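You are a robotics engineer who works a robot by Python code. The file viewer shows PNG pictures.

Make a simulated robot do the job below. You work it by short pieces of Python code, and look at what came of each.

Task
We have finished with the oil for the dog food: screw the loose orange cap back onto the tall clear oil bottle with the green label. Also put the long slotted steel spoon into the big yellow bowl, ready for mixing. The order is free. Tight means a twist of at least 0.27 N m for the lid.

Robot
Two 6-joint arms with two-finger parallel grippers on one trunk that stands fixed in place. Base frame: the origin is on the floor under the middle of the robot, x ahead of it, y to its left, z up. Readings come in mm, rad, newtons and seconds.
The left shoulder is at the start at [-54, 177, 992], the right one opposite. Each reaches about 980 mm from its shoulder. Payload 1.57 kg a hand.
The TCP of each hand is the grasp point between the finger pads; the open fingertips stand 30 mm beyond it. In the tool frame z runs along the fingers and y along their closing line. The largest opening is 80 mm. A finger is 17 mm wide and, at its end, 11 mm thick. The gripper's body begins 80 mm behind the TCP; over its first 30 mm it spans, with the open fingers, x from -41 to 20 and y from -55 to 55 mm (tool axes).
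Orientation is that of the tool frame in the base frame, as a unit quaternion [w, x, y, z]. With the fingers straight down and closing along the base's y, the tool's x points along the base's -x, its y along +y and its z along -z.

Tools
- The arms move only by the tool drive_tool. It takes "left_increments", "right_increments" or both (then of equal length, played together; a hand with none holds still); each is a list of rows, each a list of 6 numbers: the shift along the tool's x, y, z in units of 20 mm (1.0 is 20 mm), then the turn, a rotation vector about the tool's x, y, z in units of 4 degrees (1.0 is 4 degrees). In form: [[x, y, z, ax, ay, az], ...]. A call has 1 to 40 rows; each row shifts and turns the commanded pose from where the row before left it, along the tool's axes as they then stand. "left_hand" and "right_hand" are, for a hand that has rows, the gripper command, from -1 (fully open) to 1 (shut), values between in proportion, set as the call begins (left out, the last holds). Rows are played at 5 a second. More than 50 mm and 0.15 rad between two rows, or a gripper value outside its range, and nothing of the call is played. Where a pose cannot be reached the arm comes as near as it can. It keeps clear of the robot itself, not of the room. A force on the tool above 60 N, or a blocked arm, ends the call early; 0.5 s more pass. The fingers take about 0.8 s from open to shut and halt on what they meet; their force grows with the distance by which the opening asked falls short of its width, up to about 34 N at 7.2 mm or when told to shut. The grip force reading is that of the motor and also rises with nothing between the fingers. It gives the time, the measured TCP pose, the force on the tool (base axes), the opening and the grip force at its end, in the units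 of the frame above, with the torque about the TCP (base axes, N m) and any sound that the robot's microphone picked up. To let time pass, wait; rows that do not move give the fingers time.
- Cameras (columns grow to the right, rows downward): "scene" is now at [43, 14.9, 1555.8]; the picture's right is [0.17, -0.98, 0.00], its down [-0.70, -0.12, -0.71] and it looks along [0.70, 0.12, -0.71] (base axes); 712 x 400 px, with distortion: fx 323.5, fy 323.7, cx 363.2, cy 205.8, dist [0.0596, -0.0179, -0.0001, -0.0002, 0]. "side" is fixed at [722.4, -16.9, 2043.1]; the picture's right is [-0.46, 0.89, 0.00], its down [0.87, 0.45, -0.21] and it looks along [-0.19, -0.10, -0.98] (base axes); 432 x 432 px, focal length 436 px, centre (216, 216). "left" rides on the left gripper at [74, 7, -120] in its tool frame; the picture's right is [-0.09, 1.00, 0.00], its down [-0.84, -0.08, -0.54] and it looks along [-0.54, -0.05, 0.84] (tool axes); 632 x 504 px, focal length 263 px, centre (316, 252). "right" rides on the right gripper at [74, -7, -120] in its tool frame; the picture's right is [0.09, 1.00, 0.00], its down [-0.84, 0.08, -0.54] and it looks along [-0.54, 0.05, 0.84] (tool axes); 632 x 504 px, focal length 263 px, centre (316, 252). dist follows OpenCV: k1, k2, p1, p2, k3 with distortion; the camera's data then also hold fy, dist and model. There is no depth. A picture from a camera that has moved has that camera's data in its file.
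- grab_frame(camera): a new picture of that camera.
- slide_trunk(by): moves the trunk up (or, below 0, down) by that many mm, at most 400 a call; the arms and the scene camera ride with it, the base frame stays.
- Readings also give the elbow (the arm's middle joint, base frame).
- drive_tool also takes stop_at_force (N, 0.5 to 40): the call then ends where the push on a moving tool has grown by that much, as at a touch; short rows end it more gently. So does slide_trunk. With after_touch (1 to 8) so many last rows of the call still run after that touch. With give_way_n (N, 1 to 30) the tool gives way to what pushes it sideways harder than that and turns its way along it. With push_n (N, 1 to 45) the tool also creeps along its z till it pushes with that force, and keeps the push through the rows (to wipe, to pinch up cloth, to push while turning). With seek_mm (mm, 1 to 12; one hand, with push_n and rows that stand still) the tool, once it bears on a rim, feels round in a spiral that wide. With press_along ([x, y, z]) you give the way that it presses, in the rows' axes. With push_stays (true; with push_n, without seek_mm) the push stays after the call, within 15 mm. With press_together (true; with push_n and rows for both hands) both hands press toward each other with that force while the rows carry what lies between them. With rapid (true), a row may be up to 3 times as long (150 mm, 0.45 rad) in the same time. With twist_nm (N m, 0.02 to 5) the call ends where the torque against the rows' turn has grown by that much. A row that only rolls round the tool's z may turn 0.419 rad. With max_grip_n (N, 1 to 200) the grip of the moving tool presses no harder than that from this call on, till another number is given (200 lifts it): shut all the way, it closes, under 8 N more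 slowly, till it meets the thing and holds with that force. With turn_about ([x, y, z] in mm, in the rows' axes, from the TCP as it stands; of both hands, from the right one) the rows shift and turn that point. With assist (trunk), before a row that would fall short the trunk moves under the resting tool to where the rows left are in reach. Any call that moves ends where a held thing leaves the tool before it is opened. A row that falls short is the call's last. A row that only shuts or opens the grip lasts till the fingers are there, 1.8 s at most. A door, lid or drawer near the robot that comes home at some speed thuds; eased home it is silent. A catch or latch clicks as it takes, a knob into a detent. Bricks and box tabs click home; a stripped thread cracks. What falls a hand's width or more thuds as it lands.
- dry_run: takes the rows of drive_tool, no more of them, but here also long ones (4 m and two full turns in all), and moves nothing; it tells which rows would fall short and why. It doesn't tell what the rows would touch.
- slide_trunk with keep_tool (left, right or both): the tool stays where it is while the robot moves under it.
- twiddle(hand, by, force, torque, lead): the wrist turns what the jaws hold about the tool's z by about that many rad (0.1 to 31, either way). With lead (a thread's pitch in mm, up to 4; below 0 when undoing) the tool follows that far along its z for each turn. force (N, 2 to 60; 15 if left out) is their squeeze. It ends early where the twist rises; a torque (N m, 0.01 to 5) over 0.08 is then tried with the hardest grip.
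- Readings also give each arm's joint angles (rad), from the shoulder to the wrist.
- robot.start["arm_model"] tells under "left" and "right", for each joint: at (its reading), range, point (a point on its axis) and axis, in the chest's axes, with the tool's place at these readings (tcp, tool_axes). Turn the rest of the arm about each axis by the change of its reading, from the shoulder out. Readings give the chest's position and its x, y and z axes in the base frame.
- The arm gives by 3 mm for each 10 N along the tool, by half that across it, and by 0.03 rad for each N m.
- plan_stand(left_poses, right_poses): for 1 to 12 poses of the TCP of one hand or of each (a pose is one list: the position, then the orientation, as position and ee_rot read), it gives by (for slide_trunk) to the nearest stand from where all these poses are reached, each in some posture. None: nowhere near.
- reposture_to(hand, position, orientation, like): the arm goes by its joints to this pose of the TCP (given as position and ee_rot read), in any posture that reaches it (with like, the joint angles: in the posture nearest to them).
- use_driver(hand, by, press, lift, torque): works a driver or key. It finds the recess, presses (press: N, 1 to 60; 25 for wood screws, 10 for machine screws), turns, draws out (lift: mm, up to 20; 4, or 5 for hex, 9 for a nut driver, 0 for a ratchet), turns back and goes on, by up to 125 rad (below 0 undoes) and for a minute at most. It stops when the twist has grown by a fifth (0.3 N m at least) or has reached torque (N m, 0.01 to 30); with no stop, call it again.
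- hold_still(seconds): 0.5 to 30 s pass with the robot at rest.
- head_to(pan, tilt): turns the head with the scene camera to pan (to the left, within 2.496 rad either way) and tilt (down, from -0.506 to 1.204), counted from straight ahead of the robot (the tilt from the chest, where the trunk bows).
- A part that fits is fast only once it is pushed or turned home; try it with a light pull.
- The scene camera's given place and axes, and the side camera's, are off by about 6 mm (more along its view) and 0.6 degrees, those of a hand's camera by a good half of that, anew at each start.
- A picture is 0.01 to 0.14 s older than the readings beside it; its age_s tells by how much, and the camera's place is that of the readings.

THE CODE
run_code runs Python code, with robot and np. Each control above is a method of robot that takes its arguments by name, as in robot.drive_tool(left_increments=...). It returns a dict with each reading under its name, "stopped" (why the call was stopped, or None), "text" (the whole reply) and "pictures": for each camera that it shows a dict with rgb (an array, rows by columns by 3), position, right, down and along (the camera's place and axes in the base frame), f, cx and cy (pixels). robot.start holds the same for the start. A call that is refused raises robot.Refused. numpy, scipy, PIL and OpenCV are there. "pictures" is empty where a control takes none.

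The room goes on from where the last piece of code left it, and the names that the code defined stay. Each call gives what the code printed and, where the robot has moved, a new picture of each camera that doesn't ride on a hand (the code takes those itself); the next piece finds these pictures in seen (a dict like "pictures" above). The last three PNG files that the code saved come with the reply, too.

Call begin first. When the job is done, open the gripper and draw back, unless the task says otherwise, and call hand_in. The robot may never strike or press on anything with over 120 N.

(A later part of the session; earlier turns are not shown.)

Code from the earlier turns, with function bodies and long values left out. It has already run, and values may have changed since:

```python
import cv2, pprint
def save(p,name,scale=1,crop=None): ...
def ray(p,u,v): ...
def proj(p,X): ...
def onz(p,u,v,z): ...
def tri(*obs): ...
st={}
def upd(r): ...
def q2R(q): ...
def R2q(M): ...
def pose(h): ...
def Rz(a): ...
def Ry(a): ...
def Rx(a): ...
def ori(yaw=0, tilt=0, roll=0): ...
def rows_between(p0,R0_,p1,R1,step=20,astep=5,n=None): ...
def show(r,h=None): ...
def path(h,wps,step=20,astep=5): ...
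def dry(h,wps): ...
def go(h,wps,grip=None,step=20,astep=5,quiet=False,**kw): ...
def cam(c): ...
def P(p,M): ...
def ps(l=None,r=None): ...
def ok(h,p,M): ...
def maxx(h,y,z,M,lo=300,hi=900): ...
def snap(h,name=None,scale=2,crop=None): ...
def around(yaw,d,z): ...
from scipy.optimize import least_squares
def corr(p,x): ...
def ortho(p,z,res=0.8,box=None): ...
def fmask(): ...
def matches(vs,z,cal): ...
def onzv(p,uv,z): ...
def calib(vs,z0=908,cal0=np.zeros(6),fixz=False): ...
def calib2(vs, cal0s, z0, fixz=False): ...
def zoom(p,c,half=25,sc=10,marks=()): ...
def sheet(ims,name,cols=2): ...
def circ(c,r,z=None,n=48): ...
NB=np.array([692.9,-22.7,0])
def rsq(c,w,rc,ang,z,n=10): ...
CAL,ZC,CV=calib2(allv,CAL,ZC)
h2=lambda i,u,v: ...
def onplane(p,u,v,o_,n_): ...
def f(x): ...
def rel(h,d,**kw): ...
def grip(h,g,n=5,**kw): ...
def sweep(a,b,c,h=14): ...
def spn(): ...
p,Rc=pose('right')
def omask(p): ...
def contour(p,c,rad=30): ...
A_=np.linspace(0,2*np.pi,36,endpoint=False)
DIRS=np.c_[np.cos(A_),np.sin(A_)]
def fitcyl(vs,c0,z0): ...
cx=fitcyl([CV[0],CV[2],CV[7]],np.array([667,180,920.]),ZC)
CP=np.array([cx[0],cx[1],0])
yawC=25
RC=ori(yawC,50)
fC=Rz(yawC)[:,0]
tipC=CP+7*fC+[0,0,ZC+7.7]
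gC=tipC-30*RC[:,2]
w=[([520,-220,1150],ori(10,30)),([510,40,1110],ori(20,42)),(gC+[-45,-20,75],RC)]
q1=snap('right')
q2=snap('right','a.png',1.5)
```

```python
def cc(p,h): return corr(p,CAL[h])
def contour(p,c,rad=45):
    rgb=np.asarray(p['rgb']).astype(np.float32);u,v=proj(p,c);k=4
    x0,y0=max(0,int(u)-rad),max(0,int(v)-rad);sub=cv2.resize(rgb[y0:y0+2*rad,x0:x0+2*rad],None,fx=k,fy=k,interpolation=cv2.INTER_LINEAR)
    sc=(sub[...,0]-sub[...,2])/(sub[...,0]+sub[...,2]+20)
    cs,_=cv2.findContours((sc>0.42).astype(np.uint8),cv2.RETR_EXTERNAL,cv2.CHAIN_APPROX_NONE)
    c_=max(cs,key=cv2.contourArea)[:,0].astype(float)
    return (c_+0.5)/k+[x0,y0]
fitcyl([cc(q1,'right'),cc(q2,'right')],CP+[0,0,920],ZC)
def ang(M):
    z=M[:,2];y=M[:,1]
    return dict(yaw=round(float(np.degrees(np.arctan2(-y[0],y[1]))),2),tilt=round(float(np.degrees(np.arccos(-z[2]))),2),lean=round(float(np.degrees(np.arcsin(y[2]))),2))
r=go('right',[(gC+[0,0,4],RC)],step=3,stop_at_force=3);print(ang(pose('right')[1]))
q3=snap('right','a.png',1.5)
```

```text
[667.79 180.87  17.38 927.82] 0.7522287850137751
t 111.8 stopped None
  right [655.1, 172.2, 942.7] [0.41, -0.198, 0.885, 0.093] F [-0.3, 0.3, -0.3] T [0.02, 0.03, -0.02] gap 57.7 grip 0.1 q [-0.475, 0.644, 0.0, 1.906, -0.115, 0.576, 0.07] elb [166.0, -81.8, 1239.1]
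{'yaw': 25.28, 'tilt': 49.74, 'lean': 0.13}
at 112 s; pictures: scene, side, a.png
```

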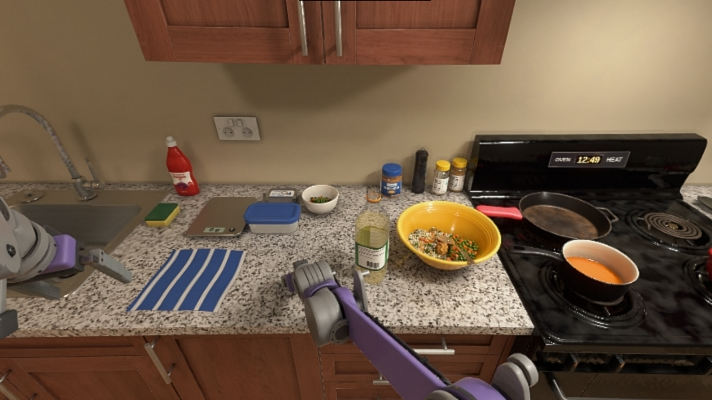

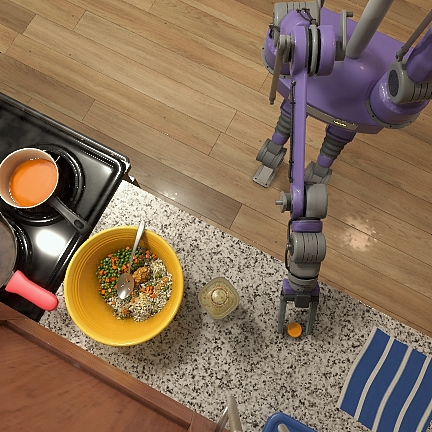

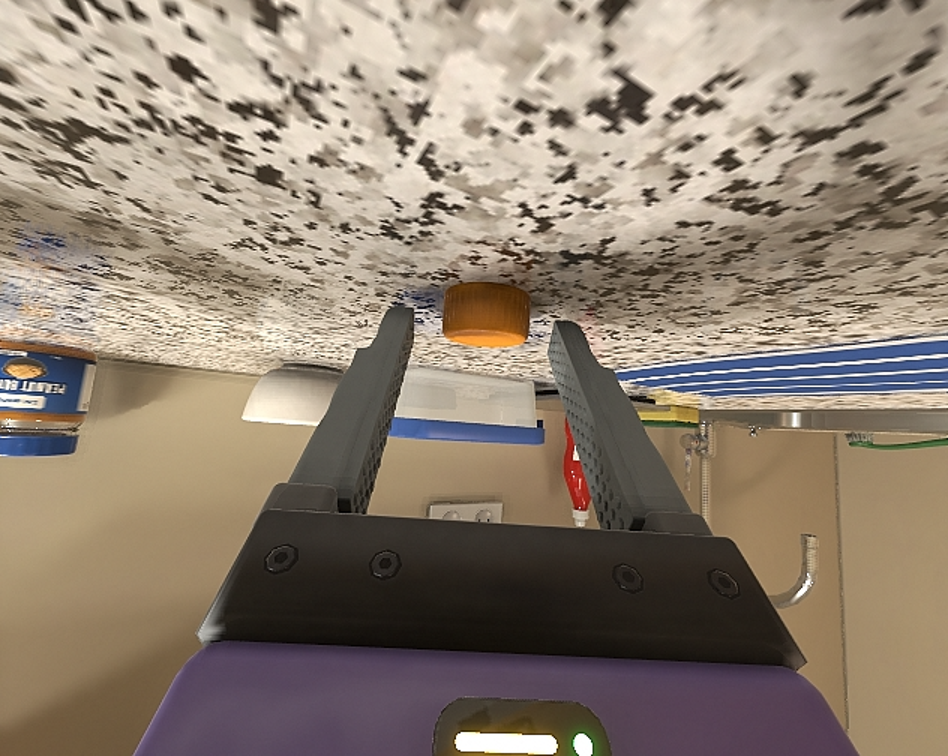

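```python
p,Rc=pose('right')
r=go('right',[(p+1.2*Rc[:,1]+[0,0,-4.3],RC)],step=1.5,stop_at_force=3);print(ang(pose('right')[1]))
q4=snap('right')
grip('right',-0.08,3)
grip('right',1,6,max_grip_n=25)
q5=snap('right');pgc,Rgc=pose('right');print(ang(Rgc))
sheet([zoom(q,(322,212),half=60,sc=7) for q in(q4,q5)],'a.png')
```

```text
t 116.1 stopped None
  right [654.5, 173.6, 939.4] [0.414, -0.199, 0.883, 0.093] F [-0.2, -0.2, 0.4] T [0.0, -0.02, -0.03] gap 57.7 grip 0.1 q [-0.476, 0.649, 0.0, 1.92, -0.126, 0.569, 0.075] elb [165.2, -79.2, 1239.5]
{'yaw': 25.39, 'tilt': 50.23, 'lean': -0.03}
t 117.7 stopped None
  right [654.4, 173.7, 939.3] [0.414, -0.194, 0.885, 0.09] F [0.4, -0.2, 0.0] T [-0.03, 0.0, 0.01] gap 43.5 grip 0.1 q [-0.48, 0.649, 0.0, 1.92, -0.141, 0.571, 0.096] elb [165.2, -79.2, 1239.5]
t 119.8 stopped None
  right [654.4, 173.7, 939.3] [0.414, -0.194, 0.885, 0.09] F [0.1, -0.3, 0.7] T [-0.02, -0.02, 0.0] gap 35.8 grip 22.0 q [-0.48, 0.649, 0.0, 1.92, -0.141, 0.571, 0.096] elb [165.2, -79.2, 1239.5]
{'yaw': 24.69, 'tilt': 50.12, 'lean': -0.08}
at 120 s; pictures: scene, side, a.png
```

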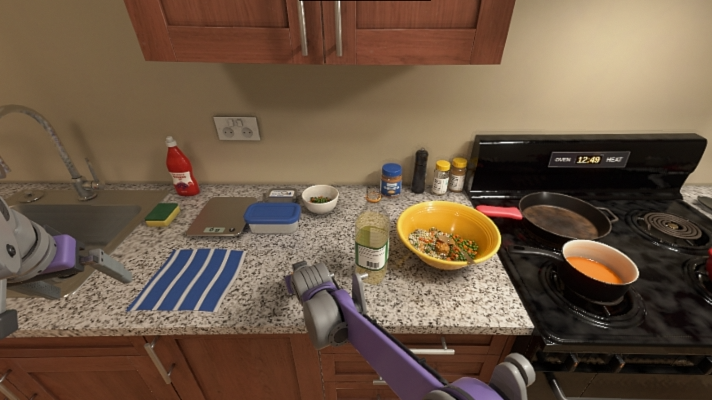

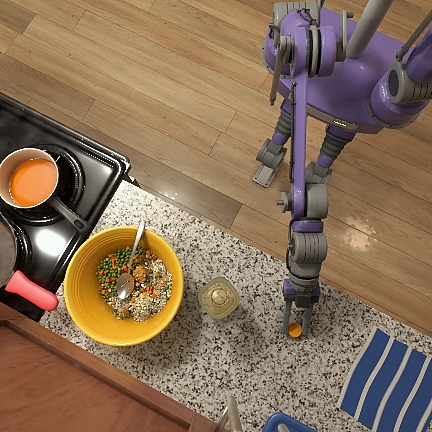

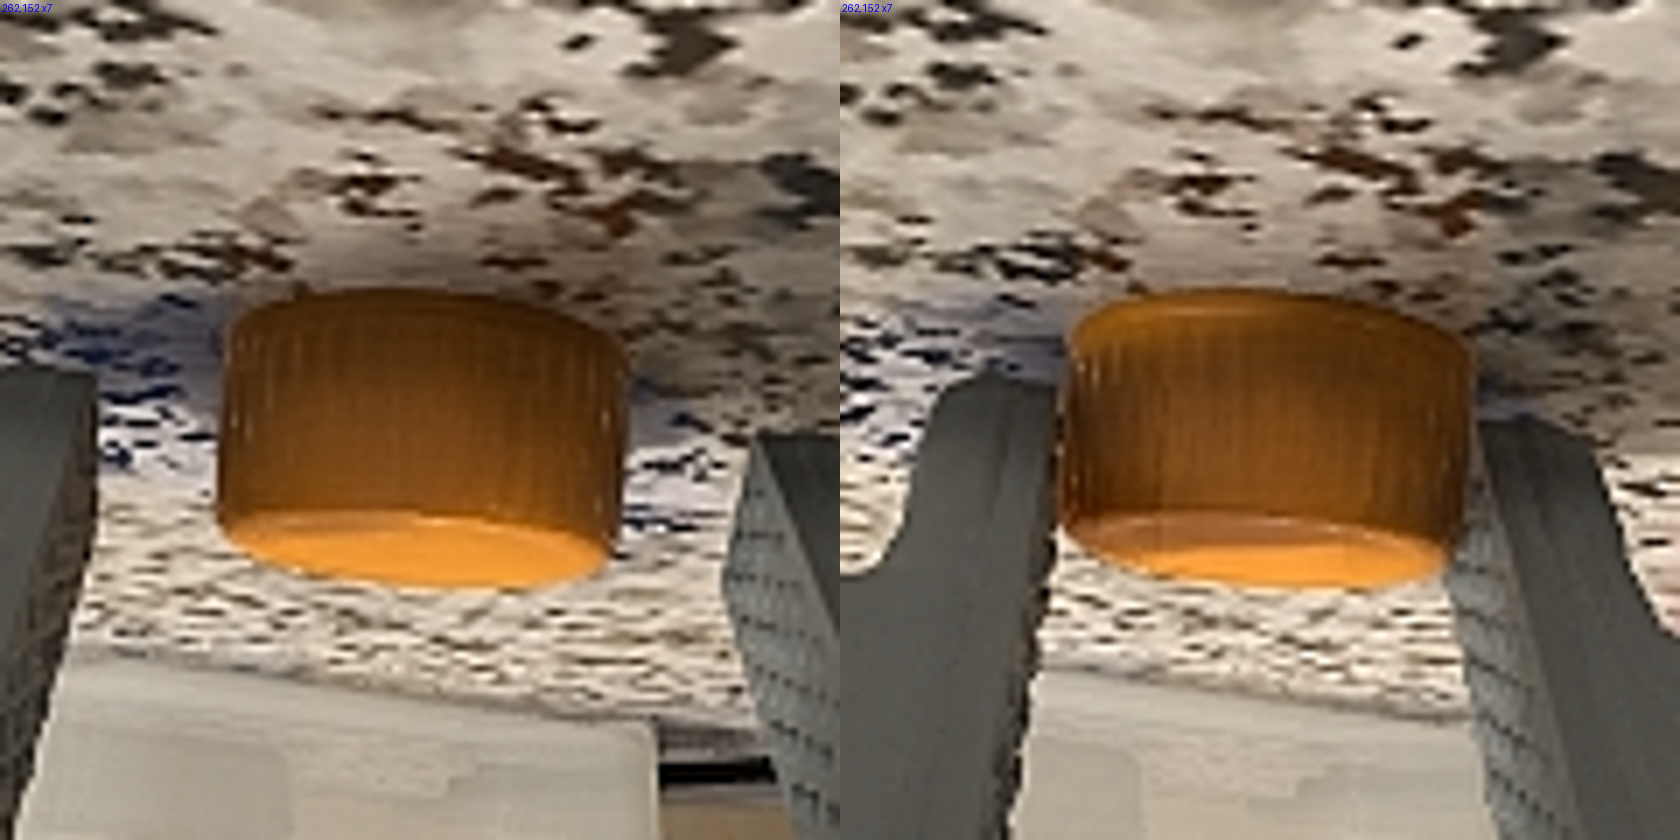

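```python
def fitcap(p,c0,r_=17.8,hh=17.0):
    c=contour(p,c0+[0,0,8])
    def f(x):
        m=proj(p,np.r_[circ([x[0],x[1],x[2]],r_,n=90),circ([x[0],x[1],x[2]+x[3]],r_,n=90)])
        return (m@DIRS.T).max(0)-(c@DIRS.T).max(0)
    so=least_squares(f,[*c0,hh]);return so.x,np.std(so.fun)
for q in(q2,q3,q4,q5):
    x,e=fitcap(cc(q,'right'),CP+[0,0,ZC]);print(x,e,q['R'].T@(x[:3]-q['tcp']))
print('global',Rgc.T@(CP+[0,0,ZC]-pgc))
r=rel('right',[0,0,50],step=8)
q6=snap('right')
w=[([590,140,1080],RC),([520,20,1200],ori(20,50)),([560,-130,1240],ori(35,50))]
dry('right',w);r=go('right',w);q7=snap('right','b.png',1.5)
sheet([zoom(q,(322,212),half=60,sc=7) for q in(q6,q7)],'a.png')
```

```text
[673.49 184.04 907.28  17.73] 0.4866944071321549 [30.06  5.27 53.24]
[675.57 185.51 907.07  18.57] 0.4304688844605509 [11.56  3.21 41.49]
[675.5  184.56 907.74  18.22] 0.4067488413721557 [ 9.19  0.92 38.44]
[675.36 186.09 906.6   18.35] 0.5543264798276613 [ 9.56  2.54 39.55]
global [11.29 -2.13 30.76]
t 124.8 stopped None
  right [656.6, 172.8, 988.3] [0.414, -0.194, 0.885, 0.09] F [-0.1, 0.2, 0.6] T [0.03, 0.0, 0.0] gap 35.8 grip 21.7 q [-0.483, 0.592, 0.0, 1.796, -0.148, 0.571, 0.103] elb [152.6, -89.9, 1249.9]
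every row is in reach
t 131.1 stopped None
  right [558.2, -131.4, 1237.6] [0.406, -0.274, 0.862, 0.131] F [0.1, 0.5, -0.4] T [0.01, -0.01, -0.03] gap 35.8 grip 22.4 q [0.129, 0.059, 0.0, 1.229, 0.782, 0.864, -1.084] elb [13.8, -178.5, 1326.9]
at 131 s; pictures: scene, side, b.png, a.png
```

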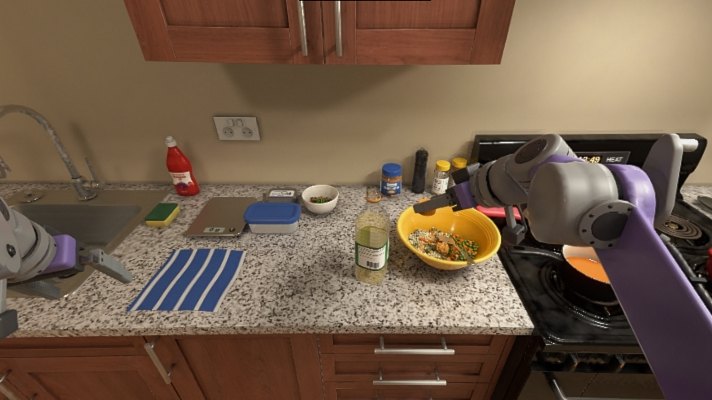

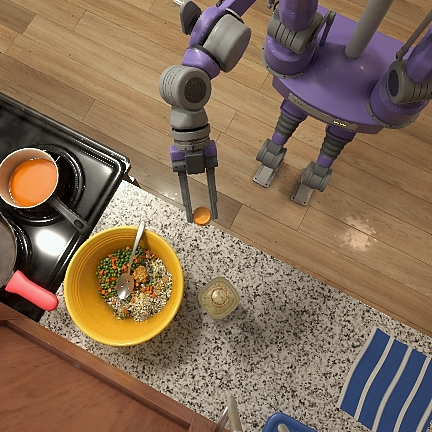

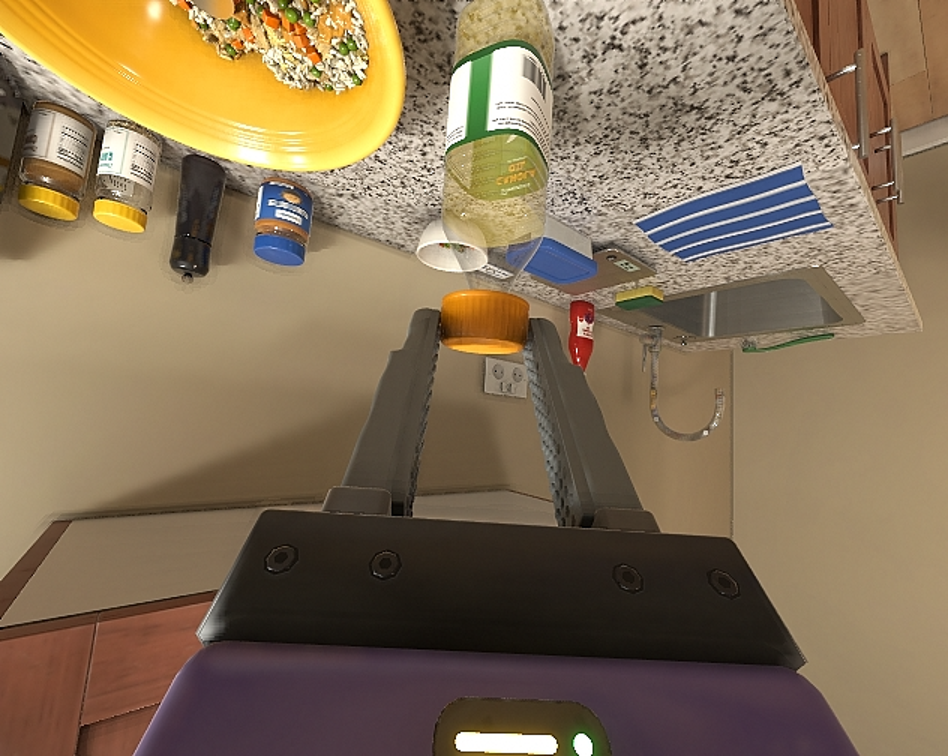

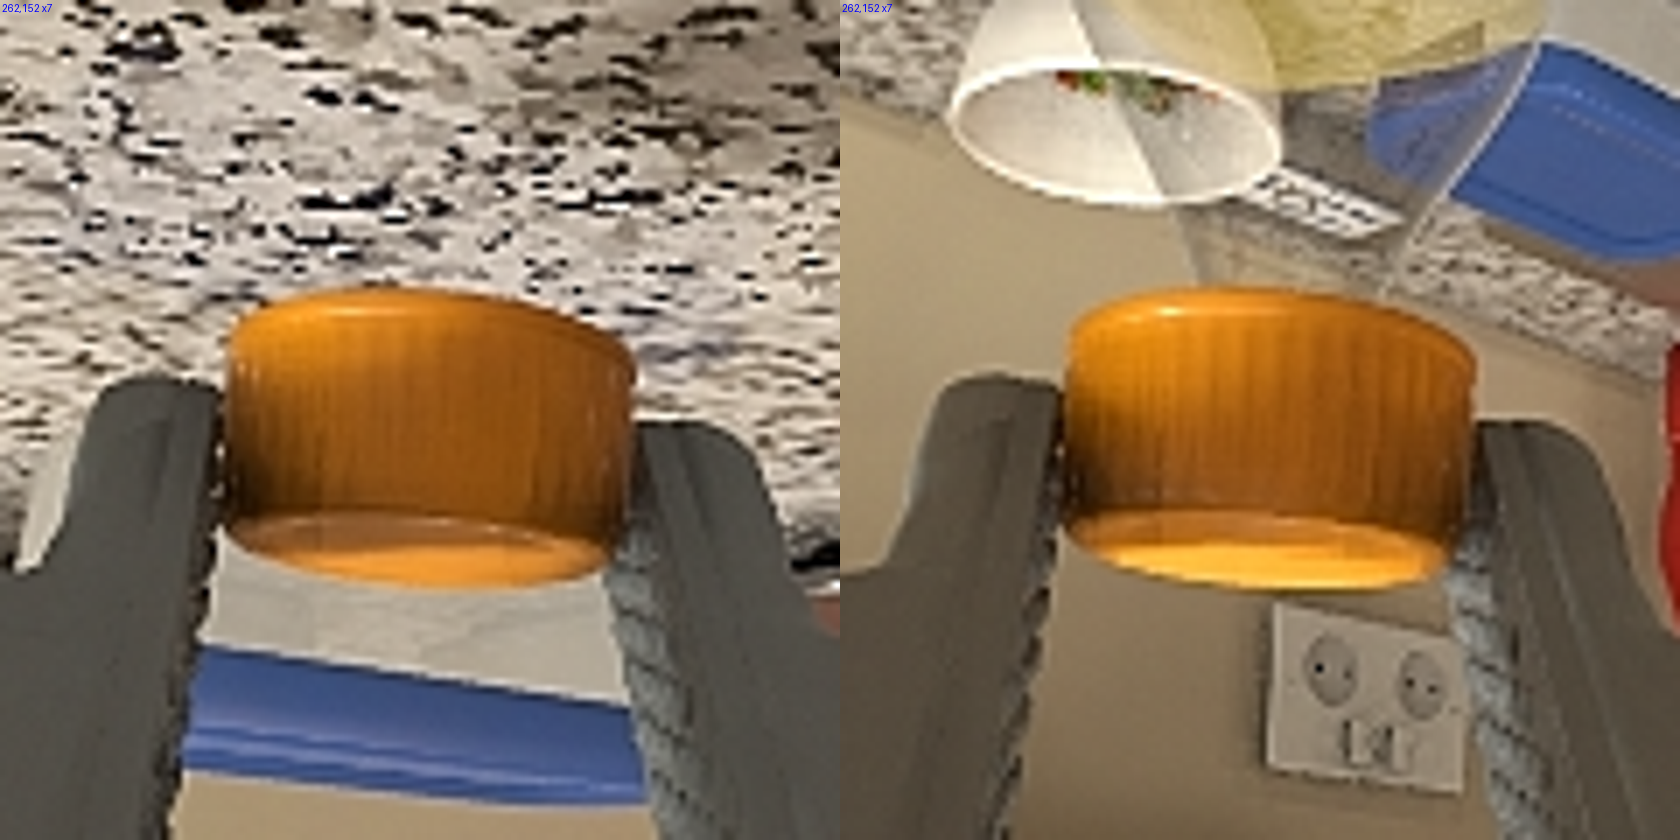

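```python
capT=np.array([10.5,0,32.0])
def capPose(c,yaw,tilt=50): 
    M=ori(yaw,tilt);return np.array(c,float)-M@capT,M
wl=[([520,250,1200],ori(-30,45)),(around(-62,125,1185),ori(-62,52))]
dry('left',wl);r=go('left',wl,grip=-0.6)
wr=[capPose(NB+[0,0,1225],40),capPose(NB+[0,0,1196],40)]
dry('right',wr)
o1=snap('left','a.png',1.5)
```

```text
every row is in reach
t 139.3 stopped None
  left [634.9, 87.2, 1184.4] [0.375, 0.463, 0.771, -0.225] F [-0.1, -0.5, 1.0] T [0.0, 0.0, 0.0] gap 63.9 grip 0.0 q [0.112, 0.487, 0.0, 1.225, 0.923, 1.189, -1.449] elb [148.3, 193.1, 1270.1]
every row is in reach
at 140 s; pictures: scene, side, a.png
```

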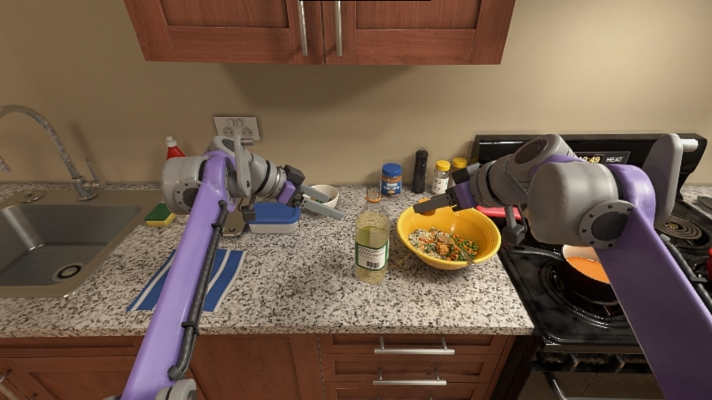

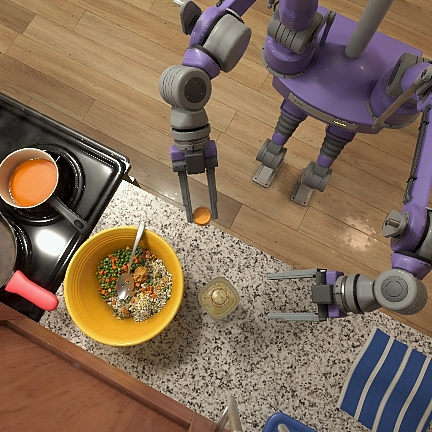

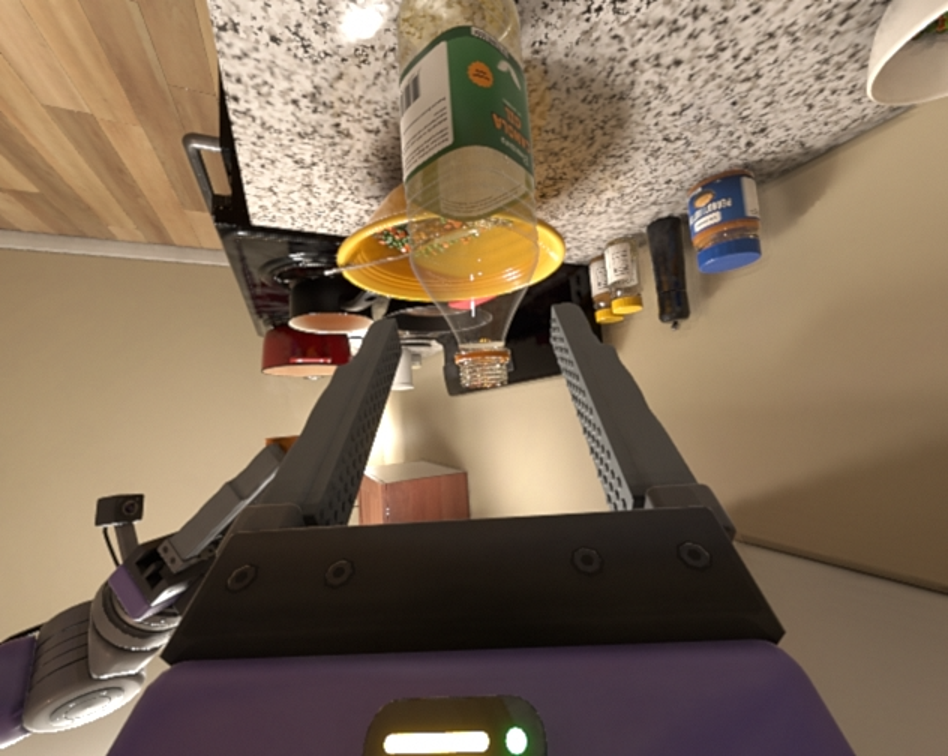

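```python
r=go('right',wr[:1],step=12,astep=2)
r=go('right',wr[1:],step=5);print(ang(pose('right')[1]))
r=go('left',[(around(-62,100,1180),ori(-62,52))],step=8)
def both(name='a.png',zc=1185):
    a=snap('right');b=snap('left')
    A=cc(a,'right');Bq=cc(b,'left')
    sheet([zoom(A,proj(A,NB+[0,0,zc]),half=50,sc=9),zoom(Bq,proj(Bq,NB+[0,0,zc]),half=37,sc=12)],name)
    return A,Bq
A,Bq=both()
```

```text
t 145.7 stopped None
  right [680.6, -33.2, 1253.5] [0.395, -0.311, 0.852, 0.144] F [-0.4, -0.8, 0.3] T [0.01, 0.01, -0.01] gap 35.8 grip 21.8 q [-0.063, 0.663, 0.0, 0.826, 0.681, 0.796, -0.969] elb [195.4, -161.6, 1232.2]
t 147.6 stopped None
  right [677.7, -34.8, 1224.9] [0.396, -0.31, 0.852, 0.144] F [-0.3, 0.4, -0.1] T [-0.03, 0.0, 0.02] gap 35.8 grip 22.1 q [-0.061, 0.524, 0.0, 1.042, 0.682, 0.798, -0.97] elb [157.8, -163.8, 1262.6]
{'yaw': 39.98, 'tilt': 49.85, 'lean': -0.01}
t 149.0 stopped None
  left [647.4, 61.1, 1178.3] [0.374, 0.464, 0.771, -0.225] F [0.0, 0.0, 0.2] T [0.01, -0.01, 0.0] gap 63.9 grip 0.1 q [0.065, 0.532, 0.0, 1.21, 0.911, 1.152, -1.417] elb [159.4, 186.6, 1260.3]
at 150 s; pictures: scene, side, a.png
```

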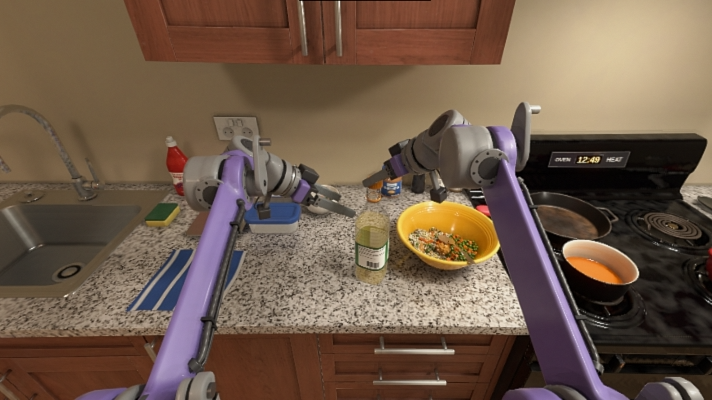

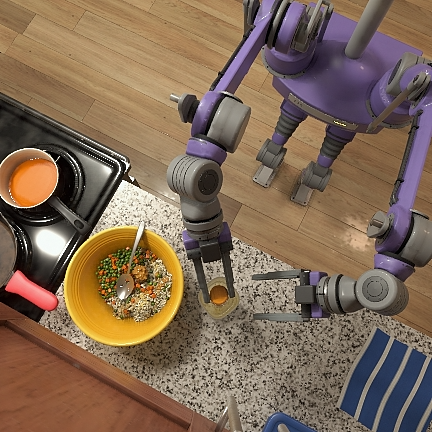

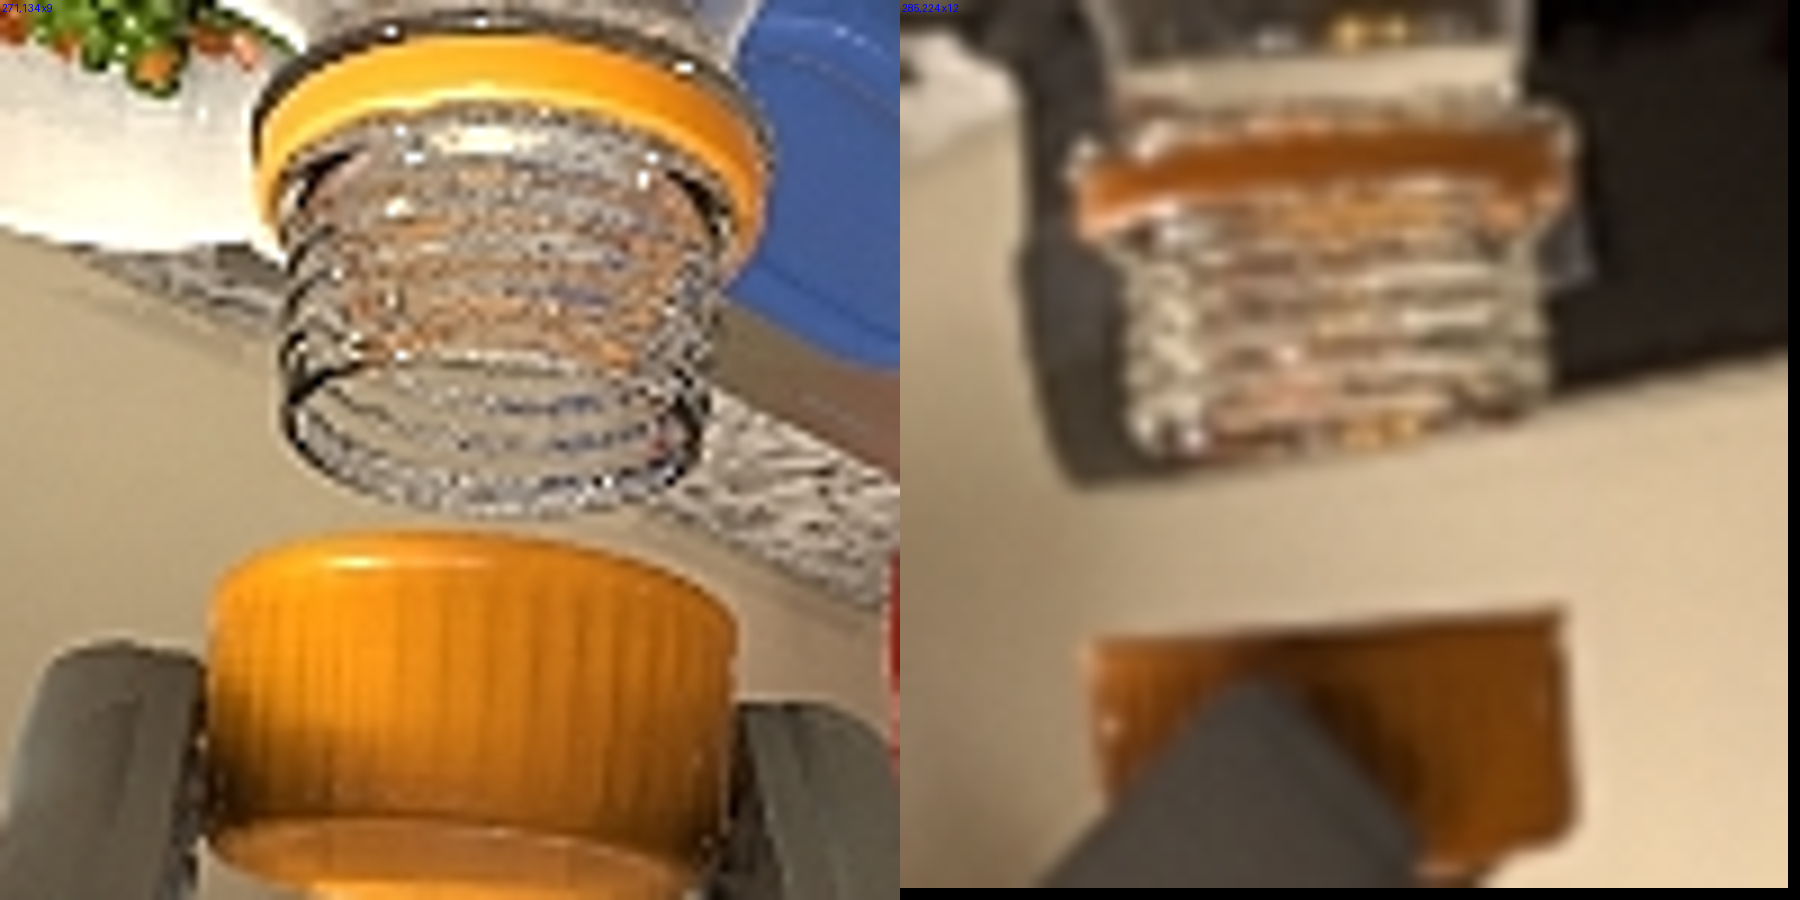

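```python
def T2(a,b,oa=(271,134),ob=(285,224)):
    return tri((A,oa[0]+a[0]/9,oa[1]+a[1]/9),(Bq,ob[0]+(b[0]-900)/12,ob[1]+b[1]/12))
ring=T2((512,185),(1325,180));mouth=T2((495,432),(1341,432));cb=T2((474,618),(1323,623))
print(ring,mouth,cb)
p,Rc=pose('right');print('capT',Rc.T@(cb[0]-p))
mk=[(circ(ring[0],18.0),'blue'),(circ(mouth[0],14.5),'red'),(circ(cb[0],17.3),'lime'),(circ(cb[0]+[0,0,17],17.3),'lime')]
sheet([zoom(A,proj(A,NB+[0,0,1185]),half=50,sc=9,marks=mk),zoom(Bq,proj(Bq,NB+[0,0,1185]),half=37,sc=12,marks=mk)],'a.png')
```

```text
(array([ 691.5,  -20.1, 1164.5]), [0.1, 0.1]) (array([ 691.3,  -20.2, 1183.3]), [0.2, 0.2]) (array([ 689.8,  -22.3, 1197.5]), [0.1, 0.1])
capT [ 9.84  1.68 30.75]
at 150 s; pictures: a.png
```

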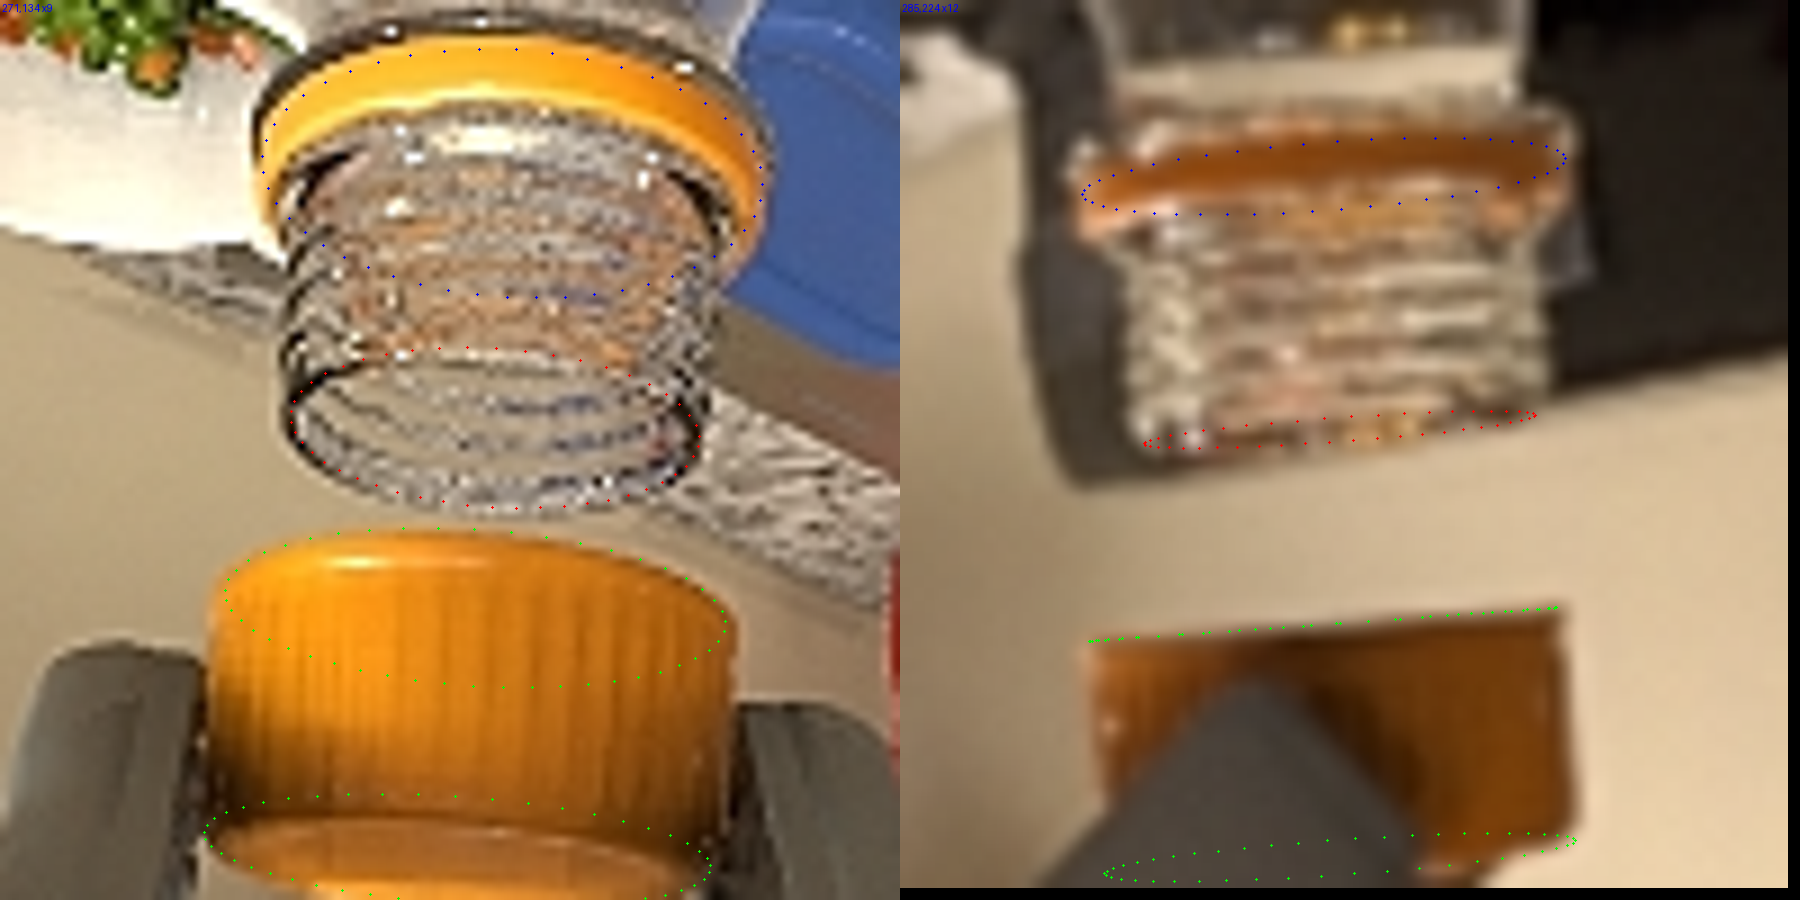

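```python
capT=np.array([9.84,0,30.75])
r=rel('right',[1.5,2.1,-11],step=2.5,stop_at_force=3);print(ang(pose('right')[1]))
def both(name='a.png',zc=1180,marks=True):
    global A,Bq
    a=snap('right');b=snap('left')
    A=cc(a,'right');Bq=cc(b,'left')
    mk=[([[mouth[0][0],mouth[0][1],z] for z in np.arange(1150,1215,2.)],'blue')]
    sheet([zoom(A,proj(A,NB+[0,0,zc]),half=50,sc=9,marks=mk),zoom(Bq,proj(Bq,NB+[0,0,zc]),half=37,sc=12,marks=mk)],name)
both()
```

```text
t 153.9 stopped None
  right [678.4, -33.3, 1214.8] [0.397, -0.311, 0.851, 0.145] F [-0.5, 0.8, 1.0] T [0.0, 0.04, 0.01] gap 35.8 grip 22.1 q [-0.063, 0.508, 0.0, 1.091, 0.681, 0.796, -0.969] elb [151.5, -164.9, 1265.9]
{'yaw': 40.15, 'tilt': 50.02, 'lean': -0.01}
at 155 s; pictures: scene, side, a.png
```

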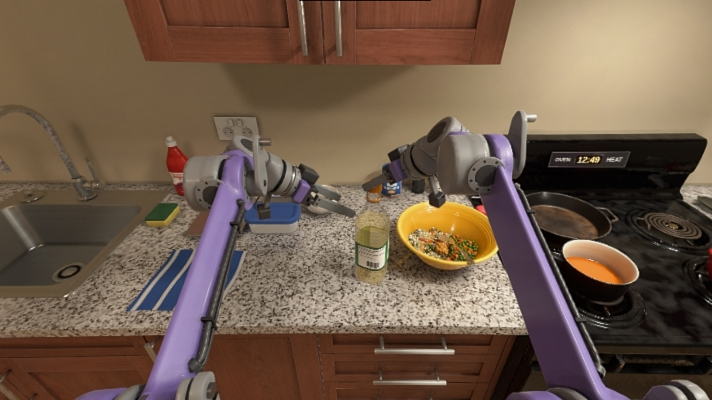

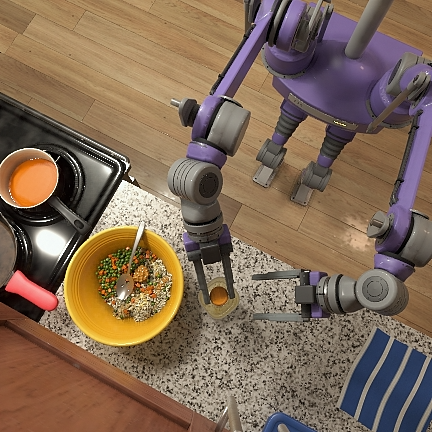

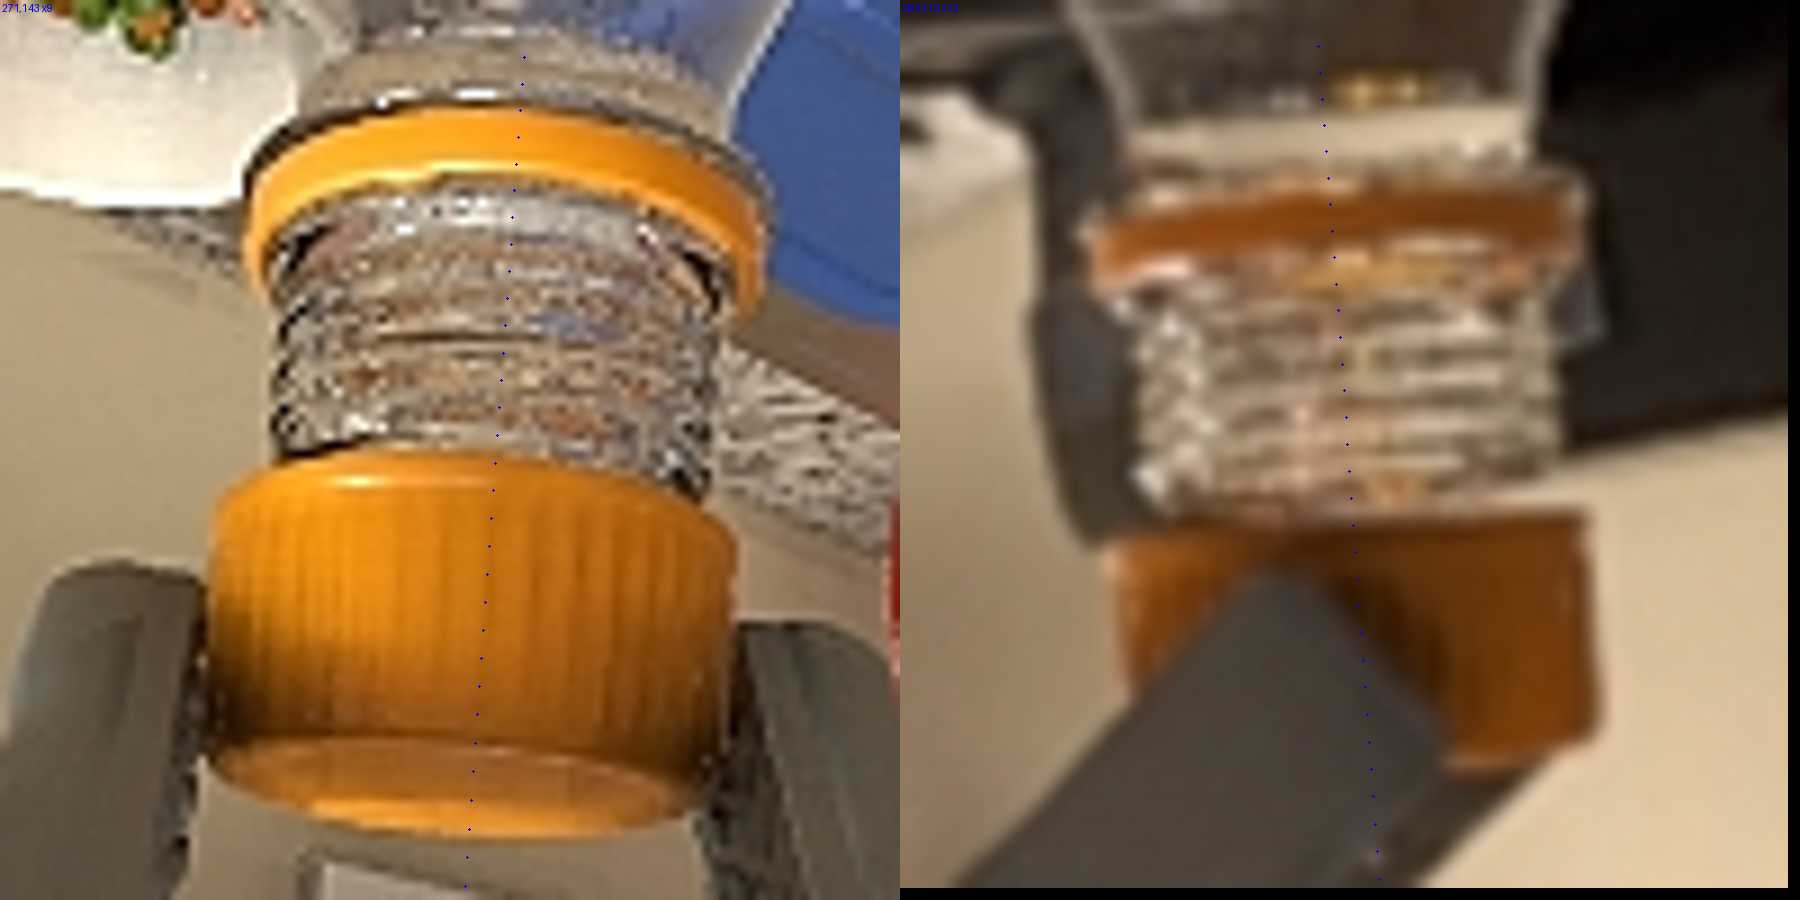

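```python
def capnow():
    p,Rc=pose('right');c=p+Rc@capT
    F=np.array(st['right_contact_force']);T=np.array(st['right_ft_torque'])+np.cross((p-c)/1000,F)
    print('   cap',c.round(1),ang(Rc),'F',F,'T@cap',T.round(3));return c
r=rel('right',[0,0.9,-1.5],step=1,stop_at_force=3);capnow()
r=rel('right',[0,0,-16],step=1,stop_at_force=3.5);capnow()
both()
```

```text
t 158.2 stopped None
  right [678.9, -32.6, 1214.4] [0.397, -0.311, 0.851, 0.145] F [0.3, -0.2, -0.2] T [0.02, -0.01, 0.01] gap 35.8 grip 22.2 q [-0.065, 0.506, 0.0, 1.096, 0.679, 0.794, -0.967] elb [151.5, -164.9, 1265.9]
   cap [ 692.1  -21.5 1187.1] {'yaw': 40.15, 'tilt': 50.02, 'lean': -0.01} F [ 0.3 -0.2 -0.2] T@cap [ 0.03 -0.    0.02]
t 161.7 stopped stopped in row 14 (right hand): the force on the tool changed by as much as was asked; the commanded pose now lies on the row's line, as far along as the tool got
  right [680.4, -33.1, 1201.0] [0.396, -0.311, 0.852, 0.145] F [-0.4, -0.9, -0.7] T [-0.01, 0.01, -0.02] gap 35.8 grip 22.1 q [-0.065, 0.487, 0.0, 1.152, 0.681, 0.796, -0.967] elb [146.8, -165.2, 1271.5]
   cap [ 693.5  -22.  1173.7] {'yaw': 40.13, 'tilt': 49.87, 'lean': 0.04} F [-0.4 -0.9 -0.7] T@cap [ 0.02 -0.01 -0.01]
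at 162 s; pictures: scene, side, a.png
```

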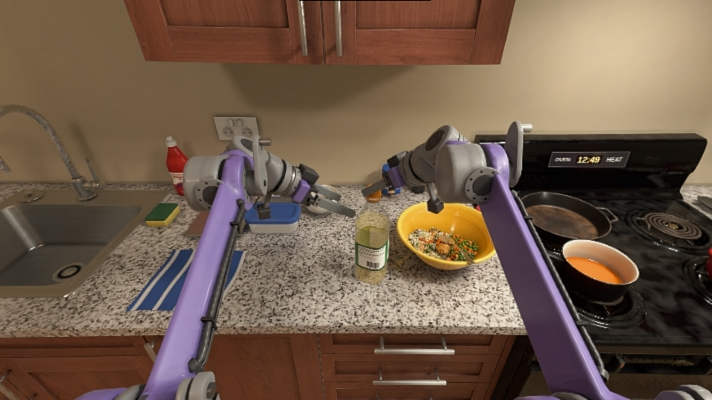

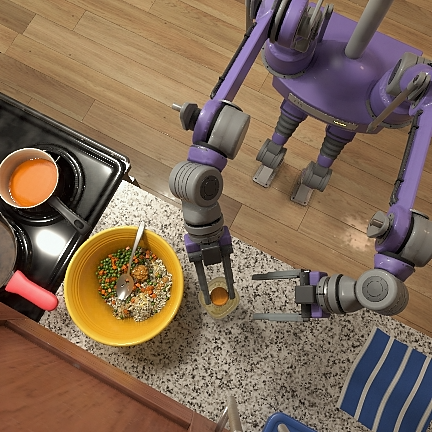

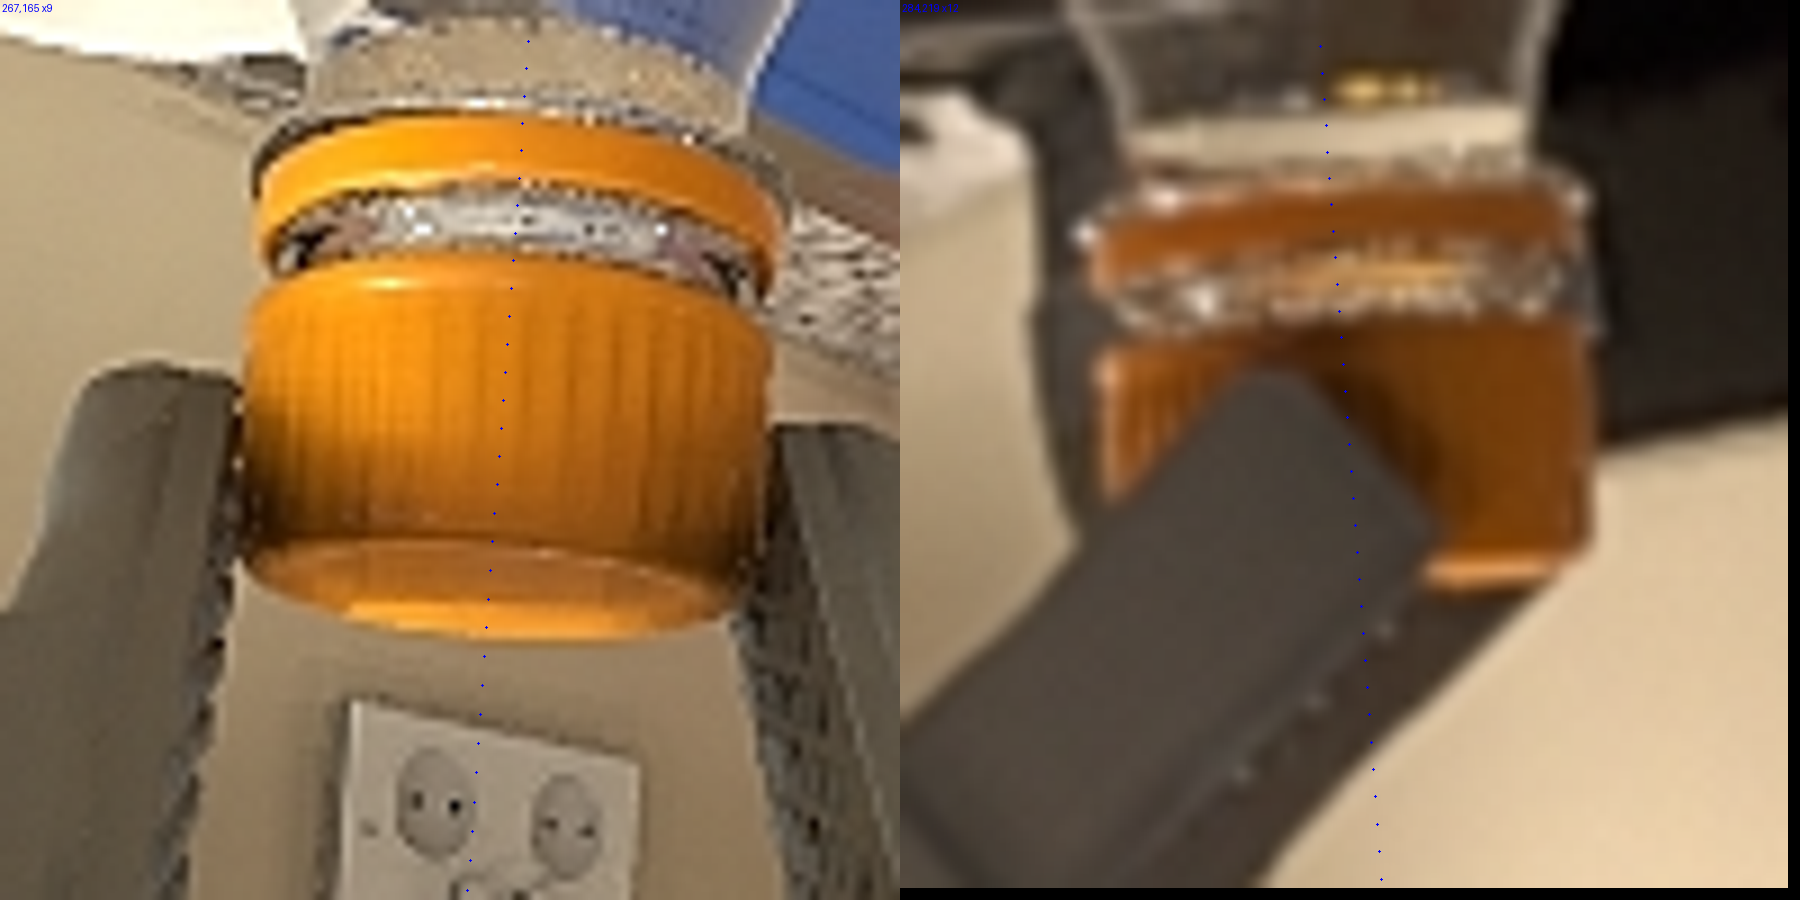

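```python
B=np.array([692.3,-21.5,0])
wl=[(around(-58,165,1150),ori(-55,55)),(around(-40,150,1070),ori(-38,62)),(around(-22.5,125,1025),ori(-22.5,68))]
dry('left',wl+[(around(-22.5,0,1010),ori(-22.5,68))])
r=go('left',wl,grip=-1,step=14,astep=3)
h1=snap('left','a.png',2)
```

```text
every row is in reach
t 169.7 stopped None
  left [579.1, 26.1, 1024.3] [0.548, 0.162, 0.814, -0.106] F [0.1, 0.7, 0.1] T [-0.06, 0.02, 0.04] gap 80.2 grip 0.0 q [-0.173, 0.168, 0.0, 2.103, 0.654, 0.321, -0.74] elb [47.2, 165.9, 1318.6]
at 170 s; pictures: scene, side, a.png
```

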